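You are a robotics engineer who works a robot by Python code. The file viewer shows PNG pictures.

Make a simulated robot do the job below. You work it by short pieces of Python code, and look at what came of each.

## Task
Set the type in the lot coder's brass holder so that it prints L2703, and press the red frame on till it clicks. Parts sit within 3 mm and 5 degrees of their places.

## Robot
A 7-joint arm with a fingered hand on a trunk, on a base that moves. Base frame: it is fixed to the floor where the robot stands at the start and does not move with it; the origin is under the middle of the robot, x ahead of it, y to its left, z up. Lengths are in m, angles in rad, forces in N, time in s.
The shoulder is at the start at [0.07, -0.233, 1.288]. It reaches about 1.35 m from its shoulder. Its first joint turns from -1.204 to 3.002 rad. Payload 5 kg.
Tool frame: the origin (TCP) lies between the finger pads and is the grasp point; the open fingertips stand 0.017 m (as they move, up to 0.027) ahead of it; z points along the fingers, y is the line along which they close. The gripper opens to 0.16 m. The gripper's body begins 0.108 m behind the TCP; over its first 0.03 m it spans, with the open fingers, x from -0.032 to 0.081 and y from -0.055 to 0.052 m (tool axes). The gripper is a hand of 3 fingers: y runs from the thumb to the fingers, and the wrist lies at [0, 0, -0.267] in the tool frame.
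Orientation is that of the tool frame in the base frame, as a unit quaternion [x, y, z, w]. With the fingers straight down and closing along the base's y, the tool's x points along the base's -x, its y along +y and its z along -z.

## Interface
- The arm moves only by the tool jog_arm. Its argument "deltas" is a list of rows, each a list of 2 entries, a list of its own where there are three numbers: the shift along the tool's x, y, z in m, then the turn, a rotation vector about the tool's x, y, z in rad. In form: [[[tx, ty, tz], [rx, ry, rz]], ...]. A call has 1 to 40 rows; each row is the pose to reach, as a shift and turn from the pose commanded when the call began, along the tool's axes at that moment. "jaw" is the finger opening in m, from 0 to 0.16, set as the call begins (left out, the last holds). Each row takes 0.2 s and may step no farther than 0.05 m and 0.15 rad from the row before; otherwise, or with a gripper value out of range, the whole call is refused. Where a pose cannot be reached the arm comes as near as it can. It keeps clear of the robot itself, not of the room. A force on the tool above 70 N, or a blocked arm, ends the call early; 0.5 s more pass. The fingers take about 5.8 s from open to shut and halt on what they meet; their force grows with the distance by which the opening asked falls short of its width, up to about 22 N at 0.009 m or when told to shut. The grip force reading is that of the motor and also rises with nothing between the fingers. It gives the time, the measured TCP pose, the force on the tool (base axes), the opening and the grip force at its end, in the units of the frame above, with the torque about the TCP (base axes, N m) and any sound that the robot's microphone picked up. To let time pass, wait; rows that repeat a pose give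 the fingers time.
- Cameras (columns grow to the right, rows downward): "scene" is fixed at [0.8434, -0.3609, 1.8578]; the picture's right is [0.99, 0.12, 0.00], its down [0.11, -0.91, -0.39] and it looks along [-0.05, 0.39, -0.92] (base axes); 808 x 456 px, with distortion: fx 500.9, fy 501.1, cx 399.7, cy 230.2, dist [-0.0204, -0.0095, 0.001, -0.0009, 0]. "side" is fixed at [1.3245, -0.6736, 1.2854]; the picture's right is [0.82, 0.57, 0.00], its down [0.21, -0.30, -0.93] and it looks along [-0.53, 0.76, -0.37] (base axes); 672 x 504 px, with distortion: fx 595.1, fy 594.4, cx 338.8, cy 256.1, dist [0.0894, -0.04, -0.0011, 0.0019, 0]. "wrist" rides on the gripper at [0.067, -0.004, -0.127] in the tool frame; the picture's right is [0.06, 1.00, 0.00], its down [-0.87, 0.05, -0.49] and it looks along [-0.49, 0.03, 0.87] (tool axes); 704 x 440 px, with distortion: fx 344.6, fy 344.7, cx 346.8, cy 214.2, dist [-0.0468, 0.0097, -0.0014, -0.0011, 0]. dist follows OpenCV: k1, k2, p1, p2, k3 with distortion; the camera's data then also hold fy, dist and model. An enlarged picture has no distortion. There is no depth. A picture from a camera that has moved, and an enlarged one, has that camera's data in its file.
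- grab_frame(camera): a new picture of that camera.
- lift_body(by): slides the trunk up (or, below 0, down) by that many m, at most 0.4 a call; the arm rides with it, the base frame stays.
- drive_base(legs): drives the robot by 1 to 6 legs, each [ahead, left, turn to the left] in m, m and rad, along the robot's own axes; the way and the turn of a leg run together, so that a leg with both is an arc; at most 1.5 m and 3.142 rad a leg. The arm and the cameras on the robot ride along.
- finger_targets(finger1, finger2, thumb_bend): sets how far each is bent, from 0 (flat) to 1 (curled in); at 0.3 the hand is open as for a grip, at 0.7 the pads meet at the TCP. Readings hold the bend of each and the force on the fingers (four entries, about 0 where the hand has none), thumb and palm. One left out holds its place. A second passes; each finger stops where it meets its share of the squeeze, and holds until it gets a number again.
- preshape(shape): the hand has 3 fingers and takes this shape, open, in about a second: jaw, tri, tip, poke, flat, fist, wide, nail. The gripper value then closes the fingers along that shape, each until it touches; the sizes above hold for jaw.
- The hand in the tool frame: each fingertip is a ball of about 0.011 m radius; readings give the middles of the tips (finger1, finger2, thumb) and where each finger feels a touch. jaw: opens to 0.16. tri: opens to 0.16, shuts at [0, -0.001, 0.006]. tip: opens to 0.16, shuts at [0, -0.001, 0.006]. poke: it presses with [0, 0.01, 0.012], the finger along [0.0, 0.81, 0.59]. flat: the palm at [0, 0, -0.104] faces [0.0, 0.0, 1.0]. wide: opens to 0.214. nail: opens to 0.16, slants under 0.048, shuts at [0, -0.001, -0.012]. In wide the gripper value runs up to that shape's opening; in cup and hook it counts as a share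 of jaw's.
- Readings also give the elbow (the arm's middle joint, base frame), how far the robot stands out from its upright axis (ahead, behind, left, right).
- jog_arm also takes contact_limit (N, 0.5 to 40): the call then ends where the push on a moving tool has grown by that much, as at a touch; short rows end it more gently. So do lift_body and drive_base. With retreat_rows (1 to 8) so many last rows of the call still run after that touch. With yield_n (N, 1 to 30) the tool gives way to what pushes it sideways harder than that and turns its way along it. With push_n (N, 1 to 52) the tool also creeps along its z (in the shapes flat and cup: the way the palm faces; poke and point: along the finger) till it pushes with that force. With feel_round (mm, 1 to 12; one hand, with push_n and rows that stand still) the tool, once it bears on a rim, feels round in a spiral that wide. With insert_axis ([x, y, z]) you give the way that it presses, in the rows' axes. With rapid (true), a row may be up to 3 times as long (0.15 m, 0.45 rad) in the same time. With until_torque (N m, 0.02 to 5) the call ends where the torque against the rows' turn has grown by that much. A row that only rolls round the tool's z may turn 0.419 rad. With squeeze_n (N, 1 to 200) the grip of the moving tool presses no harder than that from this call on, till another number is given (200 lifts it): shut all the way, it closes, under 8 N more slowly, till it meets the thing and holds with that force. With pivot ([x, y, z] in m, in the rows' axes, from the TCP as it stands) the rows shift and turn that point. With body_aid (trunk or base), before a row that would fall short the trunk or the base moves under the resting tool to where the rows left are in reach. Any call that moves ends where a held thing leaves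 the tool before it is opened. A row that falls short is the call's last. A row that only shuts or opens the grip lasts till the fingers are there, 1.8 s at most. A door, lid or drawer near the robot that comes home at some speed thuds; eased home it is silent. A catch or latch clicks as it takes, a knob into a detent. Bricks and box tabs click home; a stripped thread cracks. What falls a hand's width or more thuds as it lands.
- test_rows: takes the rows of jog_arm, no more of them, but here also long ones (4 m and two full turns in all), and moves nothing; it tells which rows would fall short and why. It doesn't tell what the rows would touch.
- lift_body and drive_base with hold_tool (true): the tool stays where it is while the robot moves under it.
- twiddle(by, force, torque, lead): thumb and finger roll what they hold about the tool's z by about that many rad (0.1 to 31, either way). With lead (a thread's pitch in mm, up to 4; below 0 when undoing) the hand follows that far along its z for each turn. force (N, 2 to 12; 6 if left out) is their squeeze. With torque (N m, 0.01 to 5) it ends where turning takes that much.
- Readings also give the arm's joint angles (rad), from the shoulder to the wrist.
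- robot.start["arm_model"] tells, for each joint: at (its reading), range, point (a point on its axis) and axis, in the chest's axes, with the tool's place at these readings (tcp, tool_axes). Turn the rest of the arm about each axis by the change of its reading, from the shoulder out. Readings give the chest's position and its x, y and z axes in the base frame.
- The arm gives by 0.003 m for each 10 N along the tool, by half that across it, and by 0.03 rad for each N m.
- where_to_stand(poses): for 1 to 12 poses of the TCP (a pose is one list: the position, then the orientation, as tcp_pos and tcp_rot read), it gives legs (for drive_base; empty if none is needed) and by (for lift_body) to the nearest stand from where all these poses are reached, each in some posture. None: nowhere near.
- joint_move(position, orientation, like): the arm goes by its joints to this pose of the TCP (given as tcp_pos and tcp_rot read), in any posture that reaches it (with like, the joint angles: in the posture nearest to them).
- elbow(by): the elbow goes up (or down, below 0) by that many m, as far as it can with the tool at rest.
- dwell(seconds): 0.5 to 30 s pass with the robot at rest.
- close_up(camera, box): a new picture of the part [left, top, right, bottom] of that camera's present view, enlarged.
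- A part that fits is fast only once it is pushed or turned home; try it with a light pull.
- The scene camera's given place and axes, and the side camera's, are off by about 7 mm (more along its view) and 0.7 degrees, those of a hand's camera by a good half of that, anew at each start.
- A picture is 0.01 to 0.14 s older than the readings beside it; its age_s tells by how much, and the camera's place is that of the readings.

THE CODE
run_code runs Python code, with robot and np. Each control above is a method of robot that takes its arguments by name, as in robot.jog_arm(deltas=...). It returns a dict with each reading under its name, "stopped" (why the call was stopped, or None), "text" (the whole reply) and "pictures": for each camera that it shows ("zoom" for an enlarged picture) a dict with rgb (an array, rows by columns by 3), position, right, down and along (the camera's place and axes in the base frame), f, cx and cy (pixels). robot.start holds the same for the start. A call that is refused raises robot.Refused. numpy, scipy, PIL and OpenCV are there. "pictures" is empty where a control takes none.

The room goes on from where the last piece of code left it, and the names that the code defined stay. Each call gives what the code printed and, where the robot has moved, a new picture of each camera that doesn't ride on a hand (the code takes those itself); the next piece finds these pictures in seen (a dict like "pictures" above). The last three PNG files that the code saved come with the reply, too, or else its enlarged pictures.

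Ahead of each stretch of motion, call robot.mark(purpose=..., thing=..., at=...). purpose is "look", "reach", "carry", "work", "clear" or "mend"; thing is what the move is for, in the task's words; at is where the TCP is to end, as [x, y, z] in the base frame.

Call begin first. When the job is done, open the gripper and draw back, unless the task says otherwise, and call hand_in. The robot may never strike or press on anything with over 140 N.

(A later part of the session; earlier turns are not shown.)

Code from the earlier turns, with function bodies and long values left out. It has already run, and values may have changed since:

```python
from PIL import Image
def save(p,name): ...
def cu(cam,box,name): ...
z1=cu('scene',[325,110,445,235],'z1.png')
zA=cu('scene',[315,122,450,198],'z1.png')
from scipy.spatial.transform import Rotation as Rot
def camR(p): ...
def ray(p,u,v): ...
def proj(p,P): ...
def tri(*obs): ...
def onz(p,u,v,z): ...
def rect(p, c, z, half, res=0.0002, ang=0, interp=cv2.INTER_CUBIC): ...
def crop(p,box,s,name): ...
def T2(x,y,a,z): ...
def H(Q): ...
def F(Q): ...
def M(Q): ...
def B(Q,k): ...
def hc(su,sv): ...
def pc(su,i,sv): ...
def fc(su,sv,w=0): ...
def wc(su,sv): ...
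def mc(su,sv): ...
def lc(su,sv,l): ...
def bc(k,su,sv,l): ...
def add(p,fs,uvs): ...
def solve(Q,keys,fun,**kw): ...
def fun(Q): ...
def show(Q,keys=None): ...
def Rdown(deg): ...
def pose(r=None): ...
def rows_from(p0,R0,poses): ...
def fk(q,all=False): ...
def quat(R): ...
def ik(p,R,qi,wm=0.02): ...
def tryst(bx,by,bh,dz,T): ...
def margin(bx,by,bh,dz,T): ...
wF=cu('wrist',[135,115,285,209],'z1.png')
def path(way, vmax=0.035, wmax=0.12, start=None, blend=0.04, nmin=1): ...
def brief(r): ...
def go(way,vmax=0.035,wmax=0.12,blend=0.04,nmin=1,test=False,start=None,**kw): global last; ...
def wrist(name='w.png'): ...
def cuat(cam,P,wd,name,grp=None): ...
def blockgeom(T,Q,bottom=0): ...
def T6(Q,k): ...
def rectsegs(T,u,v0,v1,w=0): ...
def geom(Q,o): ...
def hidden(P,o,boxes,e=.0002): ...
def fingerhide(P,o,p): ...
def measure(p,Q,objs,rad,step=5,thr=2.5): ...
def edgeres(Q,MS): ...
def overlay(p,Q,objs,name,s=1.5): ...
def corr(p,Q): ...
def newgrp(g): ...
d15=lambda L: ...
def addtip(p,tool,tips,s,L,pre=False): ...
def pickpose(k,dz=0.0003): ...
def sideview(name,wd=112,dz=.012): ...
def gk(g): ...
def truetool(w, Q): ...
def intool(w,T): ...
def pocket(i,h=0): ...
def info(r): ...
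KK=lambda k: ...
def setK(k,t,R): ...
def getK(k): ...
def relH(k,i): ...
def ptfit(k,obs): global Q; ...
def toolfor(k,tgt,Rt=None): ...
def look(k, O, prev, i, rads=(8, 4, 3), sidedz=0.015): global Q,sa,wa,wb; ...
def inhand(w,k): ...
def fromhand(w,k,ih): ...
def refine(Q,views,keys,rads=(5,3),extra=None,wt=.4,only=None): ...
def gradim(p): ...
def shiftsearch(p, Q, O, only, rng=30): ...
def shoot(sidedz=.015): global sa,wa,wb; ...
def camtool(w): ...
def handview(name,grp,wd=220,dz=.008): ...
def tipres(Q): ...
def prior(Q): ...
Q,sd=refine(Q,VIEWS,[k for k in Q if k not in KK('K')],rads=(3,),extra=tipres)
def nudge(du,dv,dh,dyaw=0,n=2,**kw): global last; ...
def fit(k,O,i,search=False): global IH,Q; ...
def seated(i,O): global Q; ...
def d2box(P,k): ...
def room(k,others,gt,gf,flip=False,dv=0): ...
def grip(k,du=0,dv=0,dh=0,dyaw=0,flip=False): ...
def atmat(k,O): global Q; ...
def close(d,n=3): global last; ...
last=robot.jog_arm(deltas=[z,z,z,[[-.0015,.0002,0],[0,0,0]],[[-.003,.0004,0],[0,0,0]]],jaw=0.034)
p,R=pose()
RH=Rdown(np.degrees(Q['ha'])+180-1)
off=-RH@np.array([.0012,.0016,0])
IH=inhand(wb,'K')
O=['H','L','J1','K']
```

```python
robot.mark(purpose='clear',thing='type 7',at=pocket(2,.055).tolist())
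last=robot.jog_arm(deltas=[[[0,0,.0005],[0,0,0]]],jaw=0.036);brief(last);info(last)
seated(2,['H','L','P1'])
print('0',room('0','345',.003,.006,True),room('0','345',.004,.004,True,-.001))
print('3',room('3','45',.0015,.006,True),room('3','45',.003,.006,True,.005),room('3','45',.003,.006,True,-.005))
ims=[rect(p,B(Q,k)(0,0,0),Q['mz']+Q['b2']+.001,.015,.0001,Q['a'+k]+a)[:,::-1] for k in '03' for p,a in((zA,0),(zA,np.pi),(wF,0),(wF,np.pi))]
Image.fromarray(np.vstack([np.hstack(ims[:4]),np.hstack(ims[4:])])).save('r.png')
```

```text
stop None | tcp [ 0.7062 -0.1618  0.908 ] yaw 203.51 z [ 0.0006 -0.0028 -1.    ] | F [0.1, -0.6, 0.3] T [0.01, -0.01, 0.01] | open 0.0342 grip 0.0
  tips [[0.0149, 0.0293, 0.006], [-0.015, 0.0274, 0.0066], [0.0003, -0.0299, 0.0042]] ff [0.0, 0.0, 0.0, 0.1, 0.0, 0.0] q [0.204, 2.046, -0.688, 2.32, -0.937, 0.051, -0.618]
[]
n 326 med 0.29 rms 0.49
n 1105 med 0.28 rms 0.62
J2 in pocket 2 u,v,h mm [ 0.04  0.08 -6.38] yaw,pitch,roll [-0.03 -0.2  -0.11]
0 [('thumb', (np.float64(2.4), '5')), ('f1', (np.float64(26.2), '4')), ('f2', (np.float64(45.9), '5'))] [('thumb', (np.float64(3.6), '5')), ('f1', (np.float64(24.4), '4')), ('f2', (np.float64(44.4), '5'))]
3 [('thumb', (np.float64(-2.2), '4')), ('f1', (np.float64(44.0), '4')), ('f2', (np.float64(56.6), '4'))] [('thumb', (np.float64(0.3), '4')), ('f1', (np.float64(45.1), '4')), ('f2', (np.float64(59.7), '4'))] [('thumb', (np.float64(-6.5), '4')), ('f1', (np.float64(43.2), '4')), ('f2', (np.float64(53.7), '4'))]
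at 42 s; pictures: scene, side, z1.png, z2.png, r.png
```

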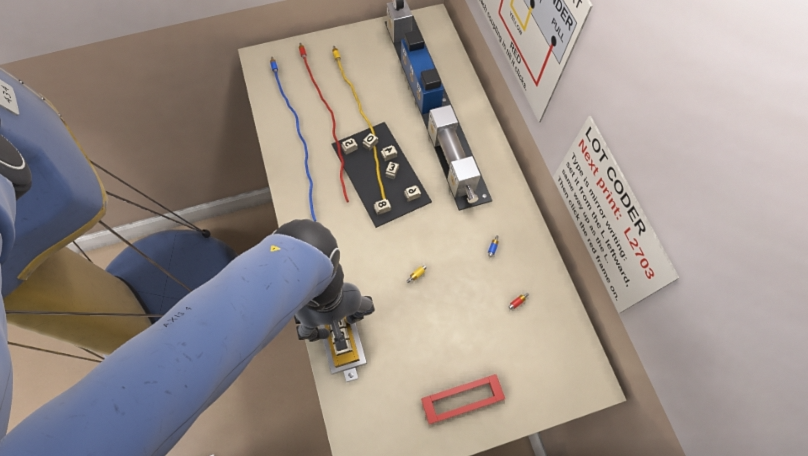

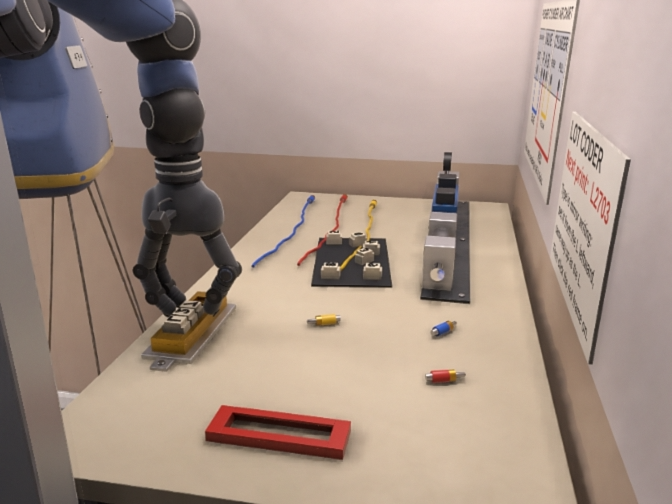

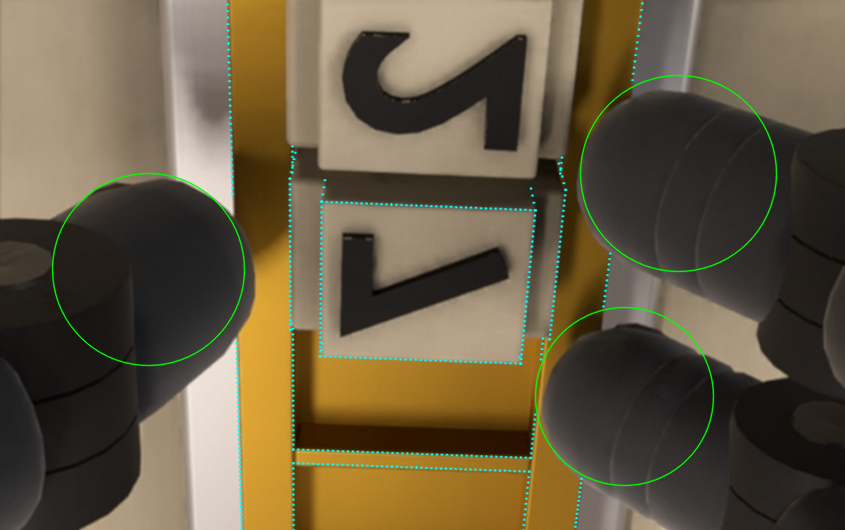

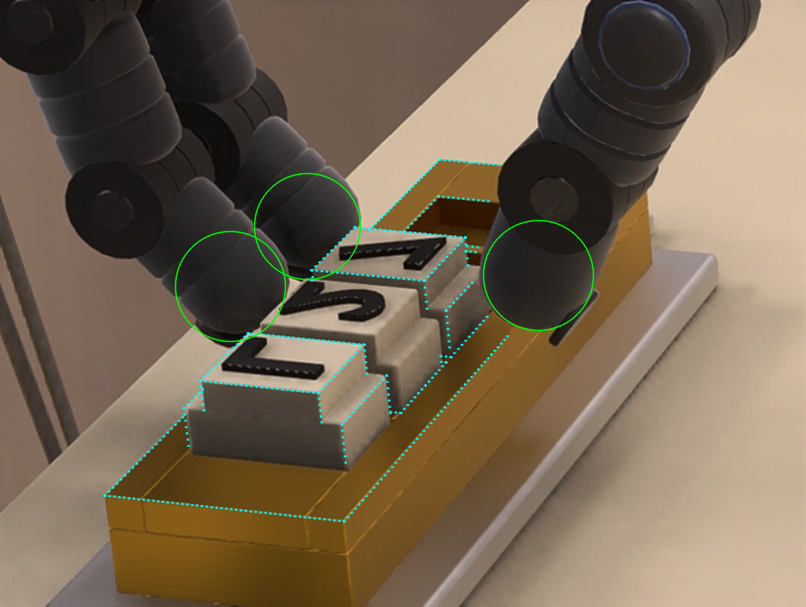

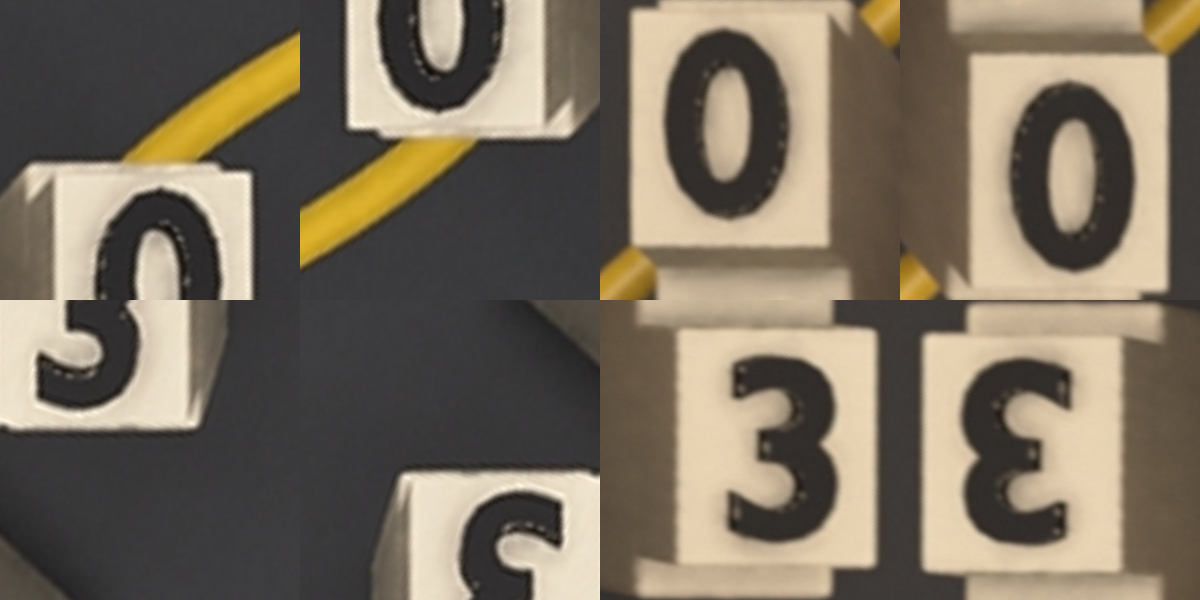

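```python
c1=corr(z1,Q);T=B(Q,'0');Rb=Rot.from_euler('z',Q['a0']).as_matrix()
for uv,z in [((585,133),.869),((598,65),.92),((667,317),.869),((540,12),.869),((530,0),.866)]:
    P=onz(c1,*uv,z);print(P,Rb.T@(P-T(0,0,0)),Rot.from_euler('z',-Q['a3']).apply(P-B(Q,'3')(0,0,0)))
p,R=pose()
g0=grip('0',0,-1,65,0,True)
way0=[(p+[0,0,.04],R),((p+g0[0])/2+[0,0,.035],Rdown(131)),g0,grip('0',0,-.5,26,0,True)]
go(way0,test=True,blend=.02)
seq=way0+[grip('0',0,0,0,0,True),g0,(pocket(3,.07),Rdown(24)),(pocket(3,.018),Rdown(24)),(pocket(3,.07),Rdown(24)),((.73,.05,.97),Rdown(140)),grip('3',0,0,60,0,True),grip('3',0,0,0,0,True),((.73,.05,.97),Rdown(140)),(pocket(4,.018),Rdown(24))]
print(robot.test_rows(deltas=rows_from(p,R,seq))['text'])
```

```text
[0.8566 0.2819 0.869 ] [ 0.0896 -0.1205  0.0023] [-0.096   0.0731  0.0023]
[0.8593 0.2989 0.92  ] [ 0.1054 -0.1137  0.0533] [-0.1133  0.0724  0.0533]
[0.9192 0.1565 0.869 ] [ 0.0171 -0.2404  0.0023] [0.015  0.1584 0.0023]
[0.8181 0.3716 0.869 ] [ 0.1448 -0.04    0.0023] [-0.1767  0.0181  0.0023]
[0.8104 0.3825 0.866 ] [ 0.1499 -0.0276 -0.0007] [-0.186   0.0084 -0.0007]
26 every row is in reach
fingertips at the last pose, as now bent (base frame): [[0.709, 0.302, 0.91], [0.734, 0.285, 0.909], [0.69, 0.244, 0.911]]
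every row is in reach
fingertips at the last pose, as now bent (base frame): [[0.706, -0.096, 0.902], [0.718, -0.124, 0.901], [0.659, -0.134, 0.903]]
at 42 s; pictures: scene, side
```

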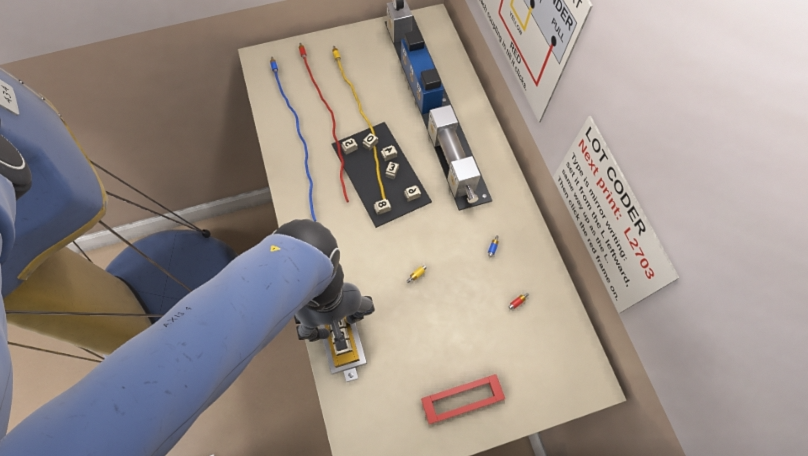

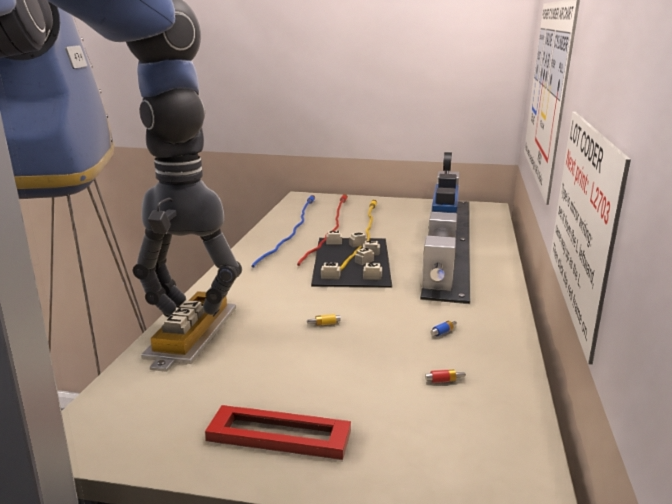

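```python
go([(p+[0,0,.035],R)],vmax=.02)
robot.mark(purpose='reach',thing='type 0',at=grip('0')[0].tolist())
g0=grip('0',-1,0,65,0,True)
go([((p+g0[0])/2+[0,0,.035],Rdown(131)),g0,grip('0',-1,0,28,0,True)],blend=.02,wmax=.13)
tt=atmat('0',list('5034M'))
```

```text
stop None | tcp [ 0.7067 -0.1624  0.9434] yaw 203.51 z [ 0.0006 -0.0028 -1.    ] | F [1.2, 0.0, 0.4] T [0.02, 0.04, 0.0] | open 0.0346 grip 0.1
  tips [[0.0147, 0.0286, 0.0072], [-0.015, 0.0274, 0.0066], [0.0003, -0.0299, 0.0042]] ff [0.0, 0.0, 0.0, 0.1, 0.0, 0.0] q [0.237, 2.098, -0.667, 2.332, -0.951, 0.115, -0.611]
stop None | tcp [0.7039 0.2677 0.917 ] yaw 57.84 z [-0.0038  0.0011 -1.    ] | F [1.4, -0.3, 0.3] T [0.0, -0.02, -0.04] | open 0.0346 grip 0.0
  tips [[0.0147, 0.0286, 0.0072], [-0.015, 0.0274, 0.0066], [0.0003, -0.0299, 0.0042]] ff [0.1, 0.0, 0.0, 0.0, 0.0, 0.0] q [-0.937, 2.428, 0.613, 2.035, -0.923, 0.202, 2.527]
n 483 med 0.55 rms 0.79
n 1398 med 0.3 rms 0.69
moved {'5': [(0.2), (-0.1), (-0.2)], '0': [(-0.1), (-0.3), (-0.0)], '3': [(0.1), (0.1), (-0.5)], '4': [(-0.0), (-0.3), (0.5)]}
tool in block du,dv,dh [-3.05  1.63 28.5 ] block in tool (array([-1.785 ,  2.9687, 34.4961]), np.float64(-179.74898976604447))
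at 48 s; pictures: scene, side, z3.png, z1.png, z2.png
```

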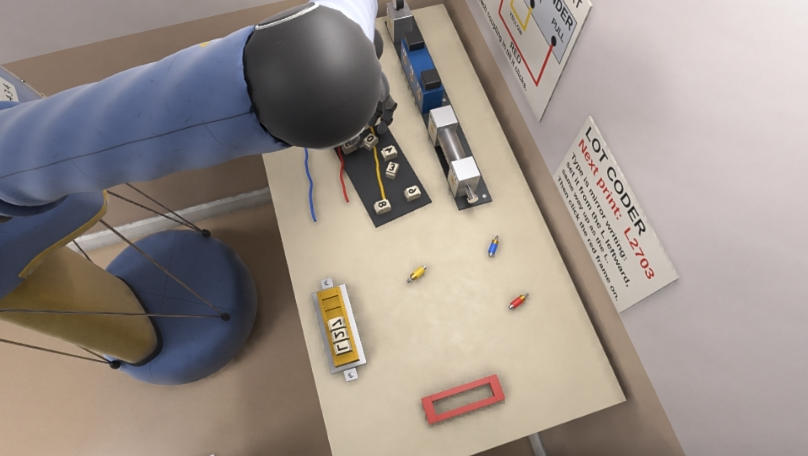

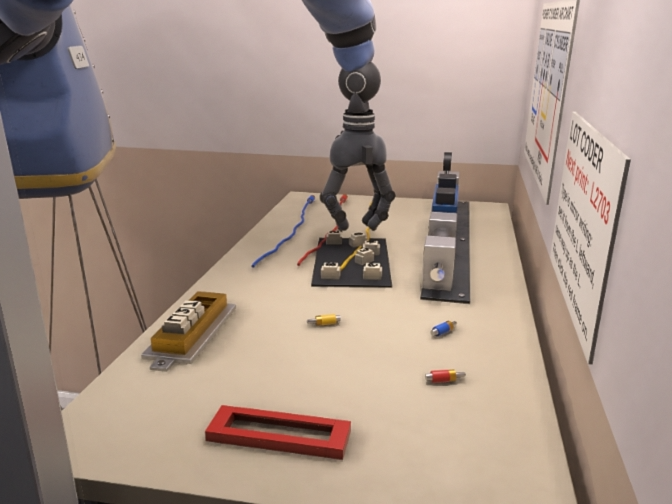

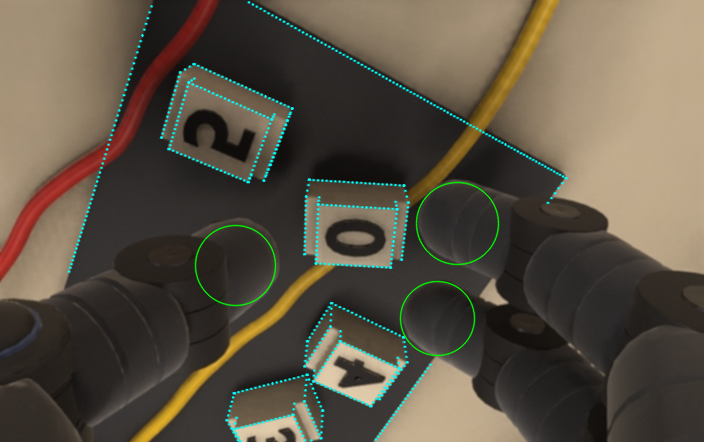

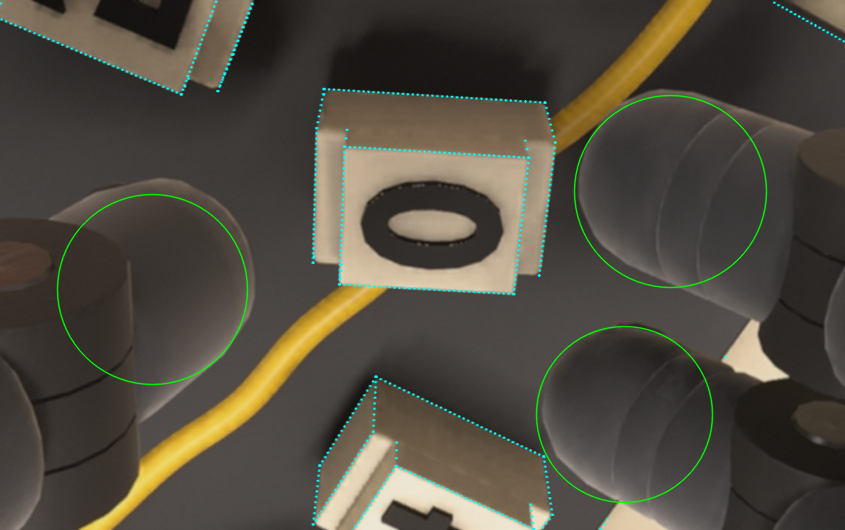

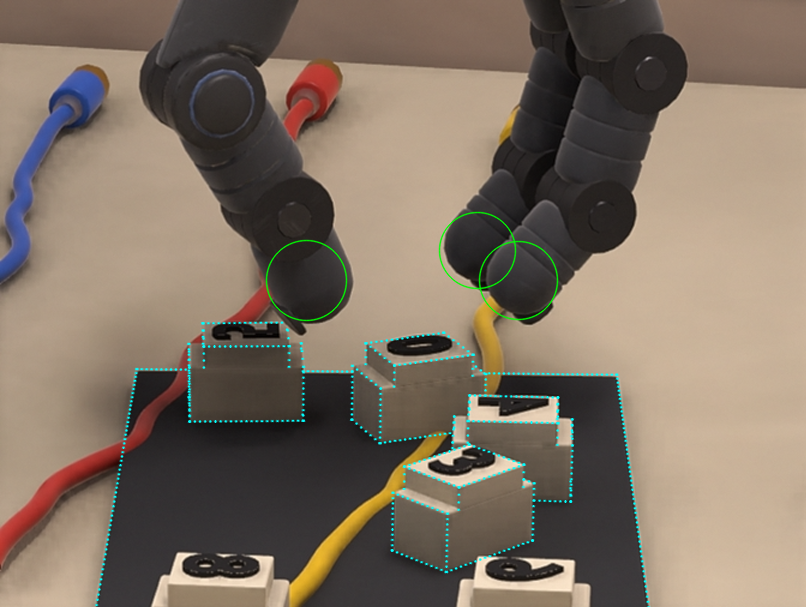

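```python
go([grip('0',-.5,.8,17,0,True),grip('0',-.5,1.2,.3,0,True)],vmax=.007,blend=.003,start=tt,contact_limit=5)
tt=atmat('0',list('5034M'))
```

```text
stop None | tcp [0.7064 0.2722 0.8897] yaw 57.37 z [ 0.005   0.0027 -1.    ] | F [0.5, 0.9, 1.5] T [-0.01, 0.0, -0.02] | open 0.0346 grip 0.0
  tips [[0.0147, 0.0286, 0.0072], [-0.015, 0.0274, 0.0066], [0.0003, -0.0299, 0.0042]] ff [0.0, 0.0, 0.1, 0.1, 0.0, 0.0] q [-0.981, 2.44, 0.606, 2.018, -0.899, 0.168, 2.534]
n 460 med 0.3 rms 0.77
n 1299 med 0.31 rms 0.72
moved {'5': [(-0.2), (-0.0), (0.0)], '0': [(-0.1), (0.1), (0.1)], '3': [(-0.0), (0.2), (0.6)], '4': [(-0.1), (0.1), (0.2)]}
tool in block du,dv,dh [1.14 0.23 1.47] block in tool (array([-0.2276, -1.1593,  7.4609]), np.float64(179.63460710597795))
at 50 s; pictures: scene, side, z3.png, z1.png, z2.png
```

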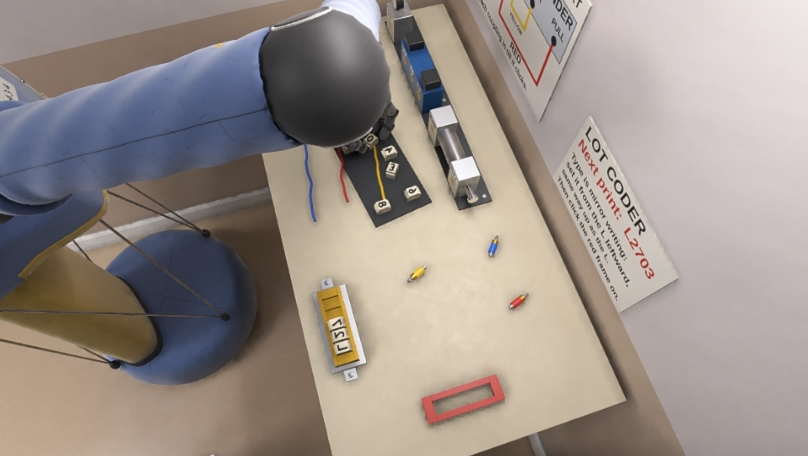

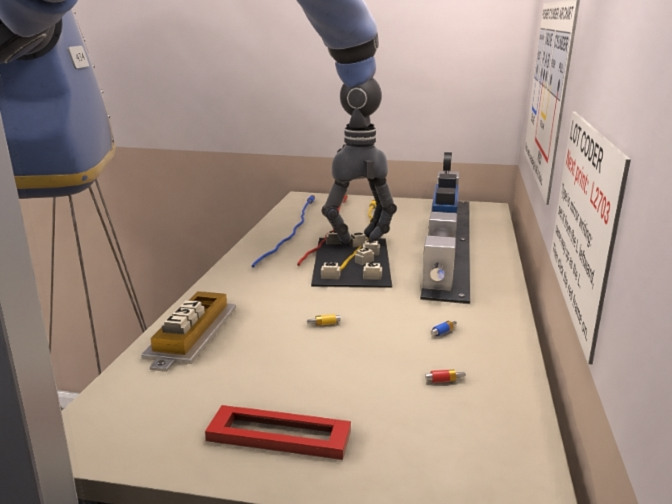

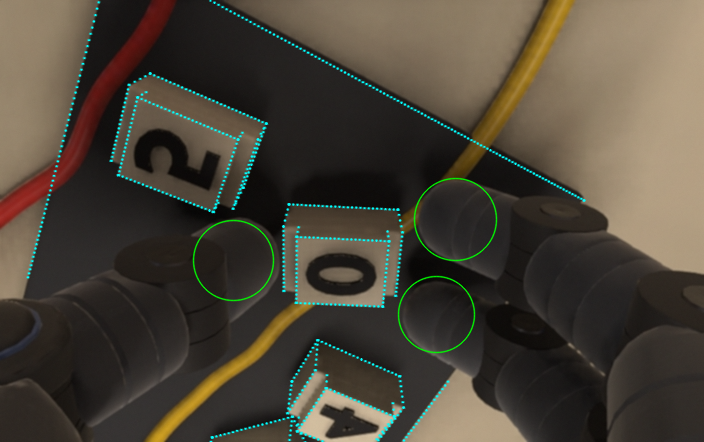

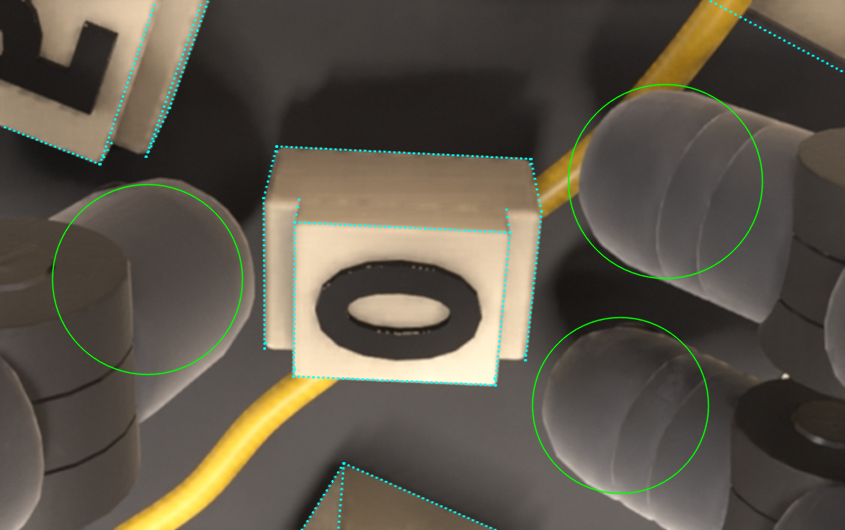

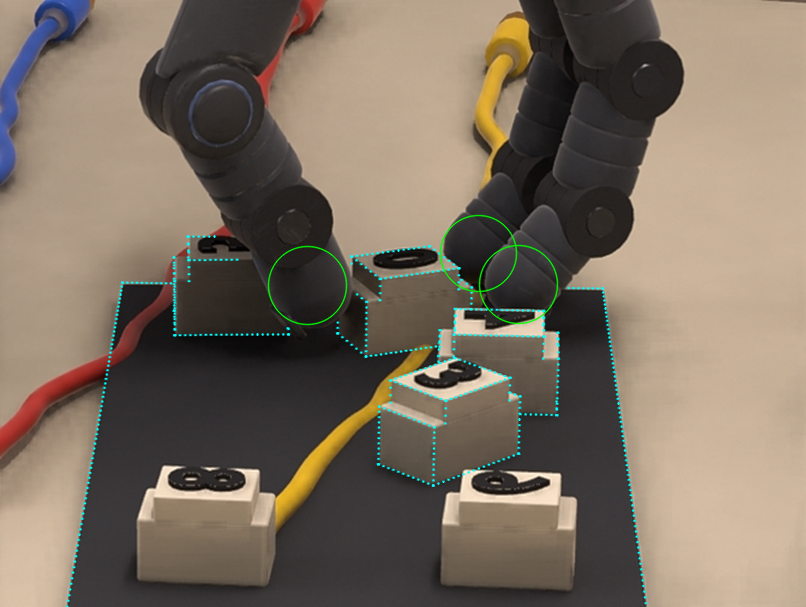

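```python
last=robot.jog_arm(deltas=[[[.0012,-.0015,.001],[0,0,0]]])
close([0,0,0],3)
tt=atmat('0',list('5034M'))
```

```text
stop None | tcp [0.7057 0.2714 0.889 ] yaw 57.37 z [ 0.005   0.0027 -1.    ] | F [-0.6, -0.4, 0.5] T [-0.03, 0.01, -0.02] | open 0.0248 grip 4.8
  tips [[0.0146, 0.0227, 0.006], [-0.015, 0.0252, 0.0072], [-0.0002, -0.0251, 0.0055]] ff [1.4, 4.0, 0.0, 0.0, 5.4, 0.1] q [-0.983, 2.44, 0.606, 2.021, -0.897, 0.164, 2.536]
['mean force: [-0.03, -0.08, 0.11]', 'touch: [[0.0079, 0.0174, 0.0063], [-0.0117, 0.0168, 0.0065], [-0.0008, -0.0154, 0.006]]']
n 404 med 0.4 rms 0.97
n 1187 med 0.33 rms 0.8
moved {'5': [(-0.0), (0.1), (-0.1)], '0': [(0.6), (0.8), (-1.9)], '3': [(-0.0), (-0.2), (-0.0)], '4': [(-0.2), (0.0), (0.1)]}
tool in block du,dv,dh [-1.04  1.67 -0.36] block in tool (array([-1.6744,  0.9739,  5.6457]), np.float64(-178.44128613601612))
at 52 s; pictures: scene, side, z3.png, z1.png, z2.png
```

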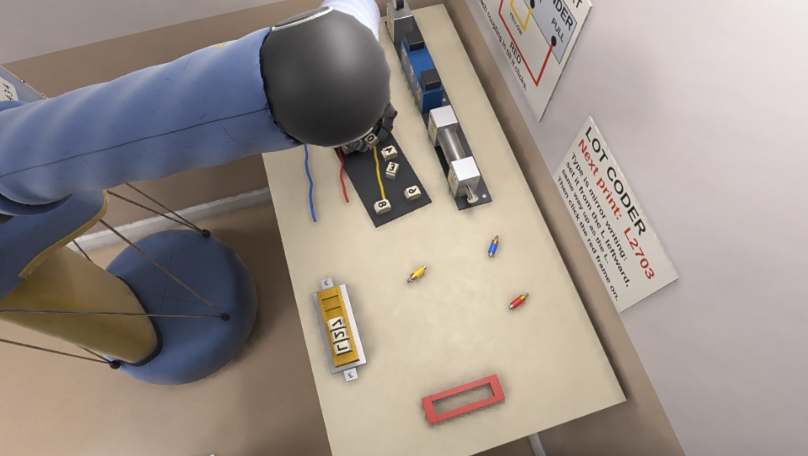

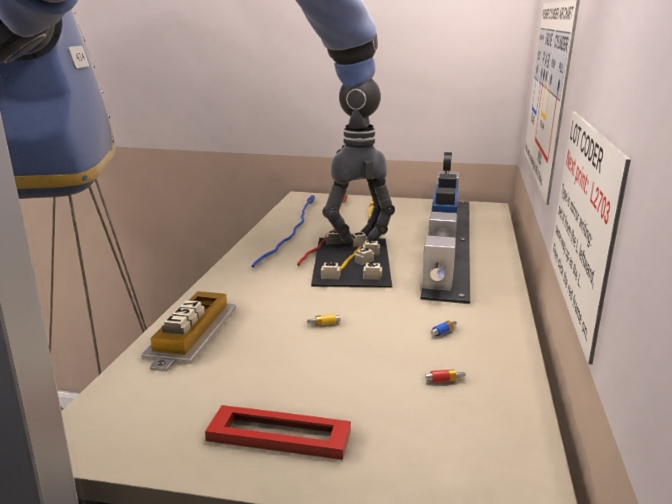

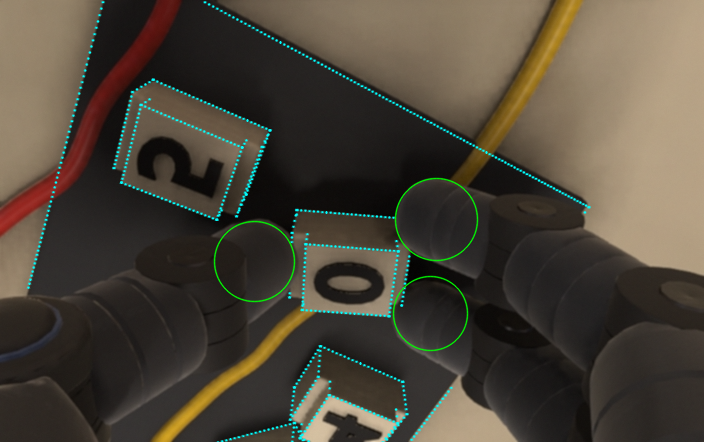

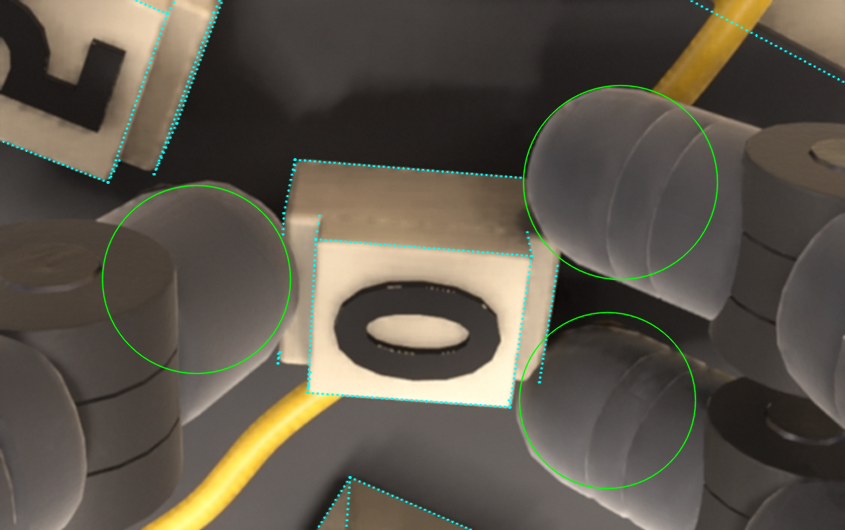

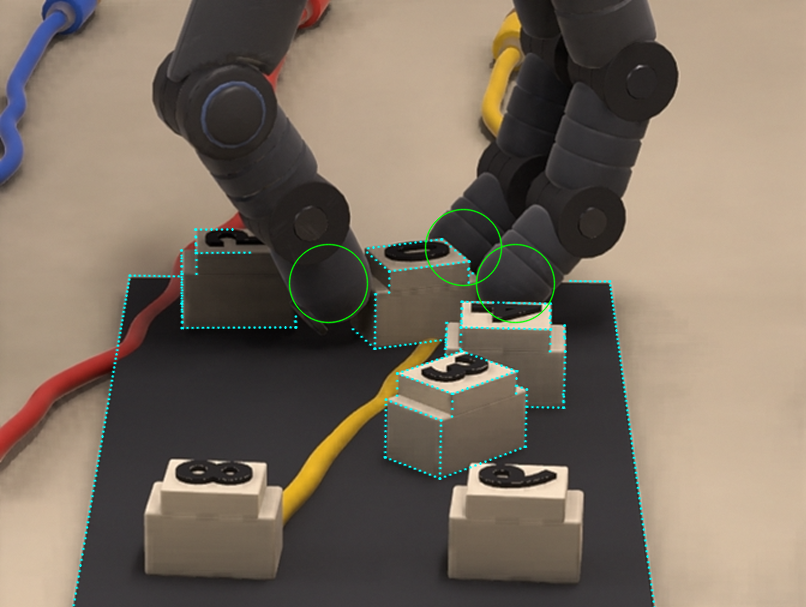

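```python
def take(k):
    global IH
    setK('K',B(Q,k)(0,0,0),Rot.from_euler('z',Q['a'+k]).as_matrix());IH=inhand(wb,'K')
def over(i,h):
    R=Rot.from_euler('z',Q['ha']).as_matrix()@IH[1].T;return pocket(i,h)-R@IH[0],R
take('0')
robot.mark(purpose='carry',thing='type 0',at=over(3,-.003)[0].tolist())
go([(tt[0]+[0,0,.07],tt[1]),over(3,.05),over(3,.021)],vmax=.03,blend=.025,start=tt);info(last)
shoot(.03);O=['H','L','P1','P2','K'];fit('K',O,3,True)
```

```text
stop None | tcp [ 0.6936 -0.1435  0.934 ] yaw 25.83 z [ 0.0036 -0.0093 -0.9999] | F [-1.1, -0.3, 0.2] T [-0.04, 0.03, -0.03] | open 0.025 grip 6.0
  tips [[0.0146, 0.0227, 0.006], [-0.015, 0.0252, 0.0072], [-0.0006, -0.0237, 0.005]] ff [2.1, 4.5, 0.1, 0.1, 6.0, 0.0] q [0.365, 1.957, -0.658, 2.358, -1.143, 0.063, 2.536]
['touch: [[0.0082, 0.0183, 0.0062], [-0.0117, 0.0179, 0.0055], [0.0001, -0.0147, 0.0057]]']
n 301 med 0.31 rms 0.6
rigid: K in pocket 3 u,v,h mm [-0.21 -1.53 22.73] yaw,pitch,roll [ 0.04  0.16 -0.29]
n 195 med 0.19 rms 0.38
n 1165 med 0.3 rms 0.71
K in pocket 3 u,v,h mm [ 0.13 -1.64 22.62] yaw,pitch,roll [-0.6   0.3  -0.33]
in hand [-1.74  1.23 21.75] turned since [ 0.11 -0.01  0.62]
at 57 s; pictures: scene, side, z3.png, z1.png, z2.png
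```

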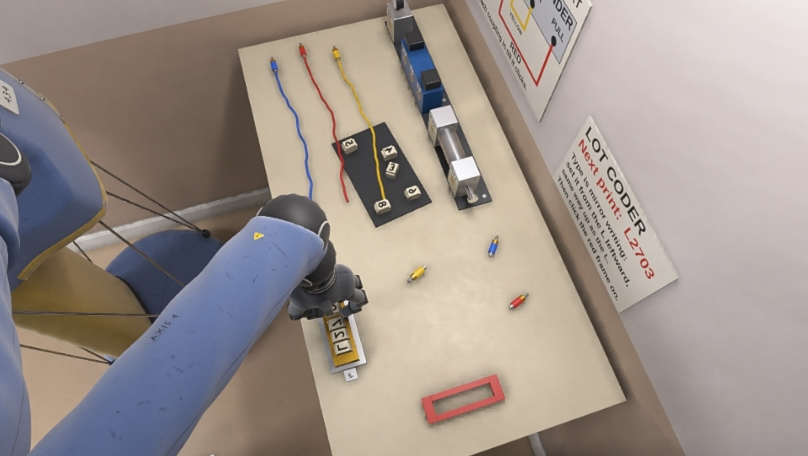

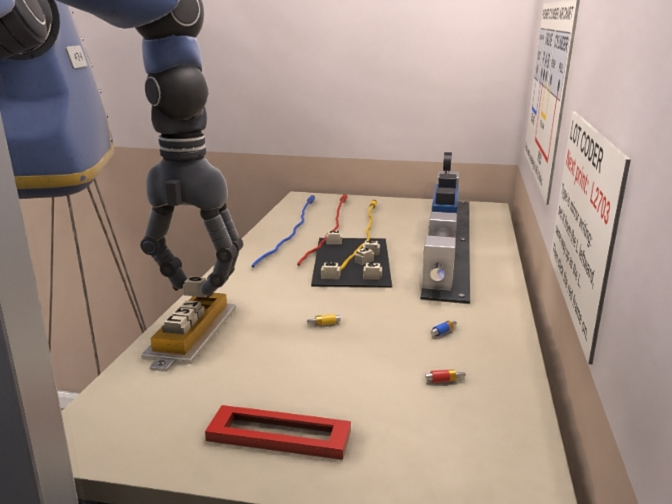

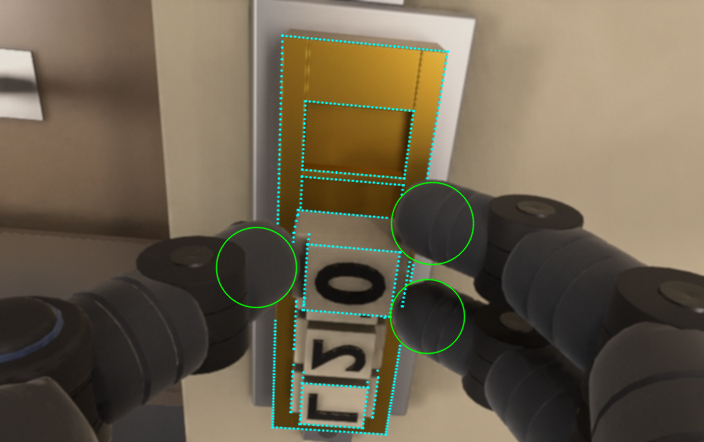

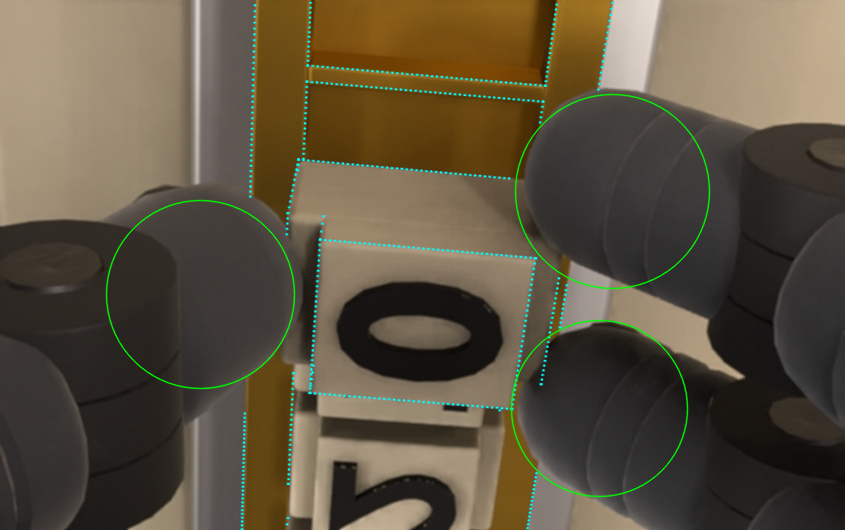

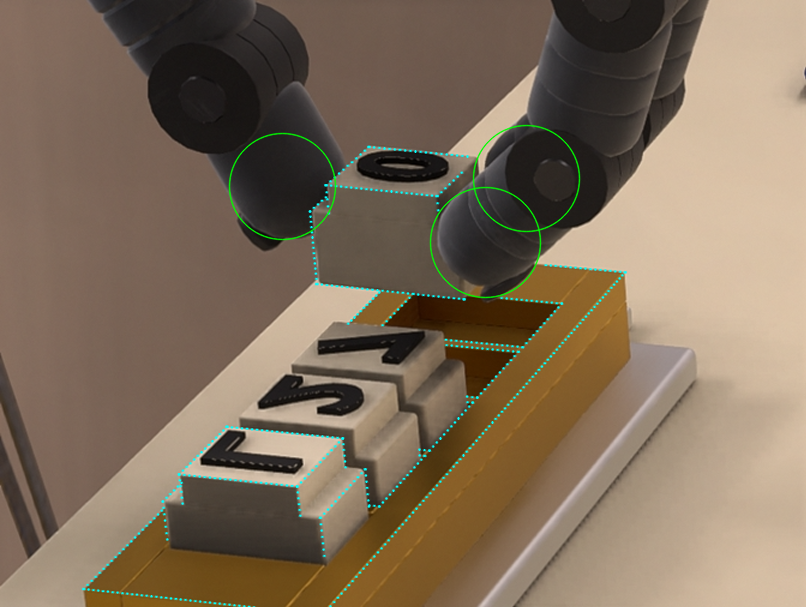

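```python
IH=inhand(wb,'K')
nudge(-.1,1.0,-20.4,.6,n=5)
shoot();fit('K',O,3)
```

```text
stop None | tcp [ 0.6949 -0.1417  0.9122] yaw 26.40 z [ 0.0009 -0.01   -1.    ] | F [0.2, 0.1, 0.2] T [0.02, -0.01, 0.01] | open 0.025 grip 5.5
  tips [[0.0146, 0.0227, 0.006], [-0.015, 0.0252, 0.0072], [-0.0006, -0.0237, 0.005]] ff [2.2, 4.4, 0.0, 0.1, 6.0, 0.1] q [0.347, 1.925, -0.677, 2.346, -1.134, 0.024, 2.522]
['touch: [[0.0077, 0.0185, 0.005], [-0.0124, 0.0168, 0.006], [0.0004, -0.0156, 0.0062]]']
n 246 med 0.52 rms 0.91
rigid: K in pocket 3 u,v,h mm [ 1.13 -0.3   1.2 ] yaw,pitch,roll [-0.01  0.49 -0.24]
n 1009 med 0.3 rms 0.73
K in pocket 3 u,v,h mm [ 1.13 -0.24  1.49] yaw,pitch,roll [ 0.    0.51 -0.4 ]
in hand [-1.61  1.2  21.37] turned since [ 0.04 -0.14 -0.02]
at 58 s; pictures: scene, side, z3.png, z1.png, z2.png
```

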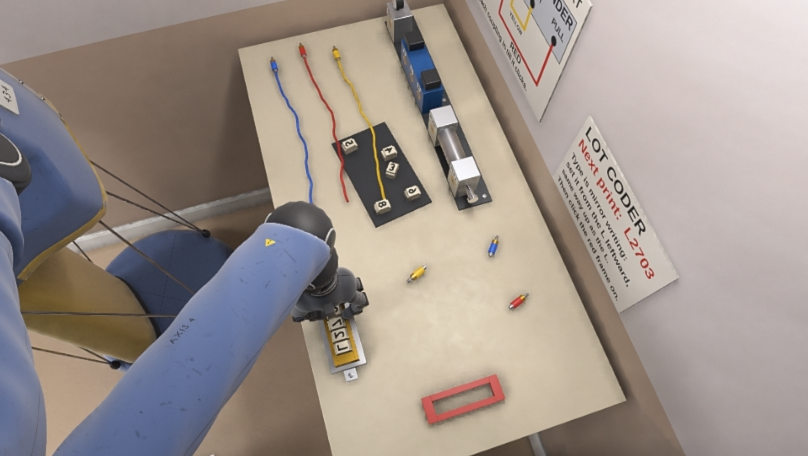

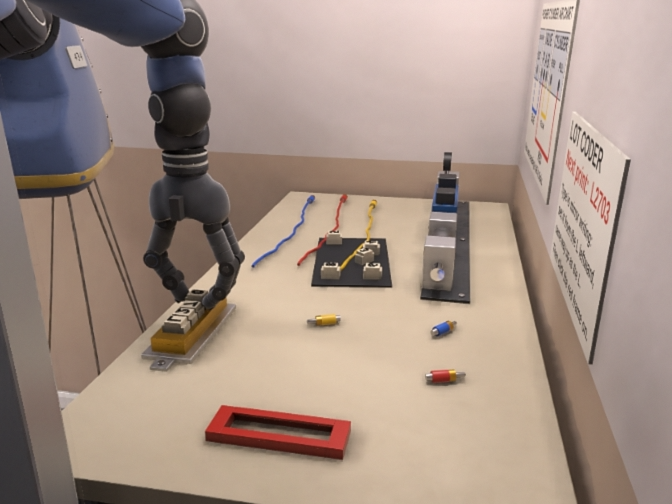

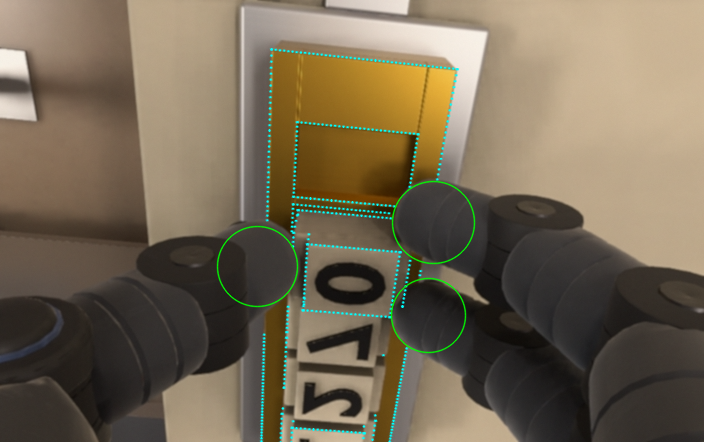

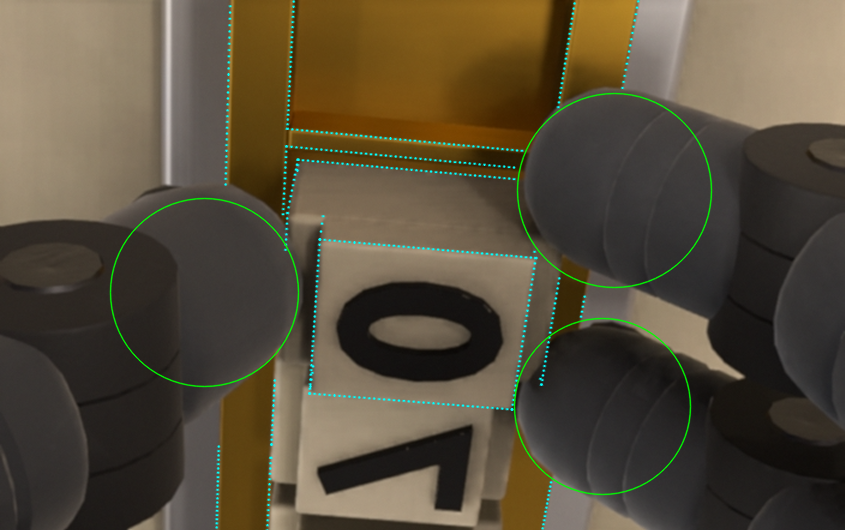

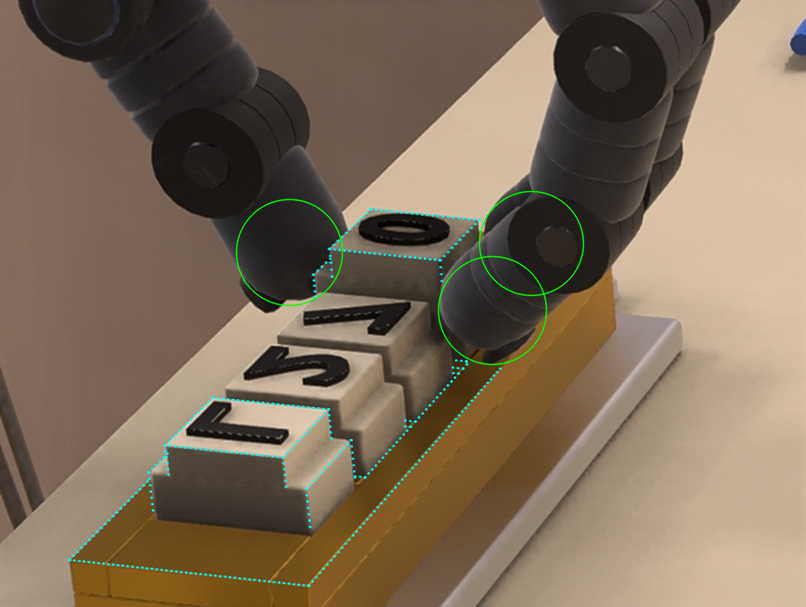

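```python
nudge(-1.05,.2,-.3,0,n=1)
shoot();fit('K',O,3)
t,R=getK('K');e=Rot.from_euler('z',-Q['ha']).apply(t-pocket(3))*1000
if abs(e[0])<.45 and abs(e[1])<.6:
    nudge(-e[0]*.7,-e[1]*.7,-e[2]-3.6,0,n=4,contact_limit=4)
    shoot();fit('K',O,3)
```

```text
stop None | tcp [ 0.6933 -0.1421  0.9135] yaw 26.40 z [ 0.0009 -0.01   -1.    ] | F [0.0, 0.6, -0.6] T [-0.01, 0.04, -0.01] | open 0.025 grip 6.1
  tips [[0.0146, 0.0227, 0.006], [-0.015, 0.0252, 0.0072], [-0.0006, -0.0237, 0.005]] ff [2.2, 4.3, 0.0, 0.0, 6.1, 0.0] q [0.349, 1.929, -0.681, 2.351, -1.131, 0.024, 2.522]
['touch: [[0.0083, 0.0181, 0.0064], [-0.0123, 0.0173, 0.0069], [-0.0002, -0.0149, 0.0061]]']
n 239 med 0.63 rms 0.85
rigid: K in pocket 3 u,v,h mm [-0.63 -0.1   2.  ] yaw,pitch,roll [-0.06  0.33 -0.23]
n 982 med 0.31 rms 0.76
K in pocket 3 u,v,h mm [-0.59 -0.39  1.73] yaw,pitch,roll [ 0.04  0.37 -0.36]
in hand [-1.76  1.24 21.73] turned since [ 0.01 -0.11 -0.09]
at 59 s; pictures: scene, side, z3.png, z1.png, z2.png
```

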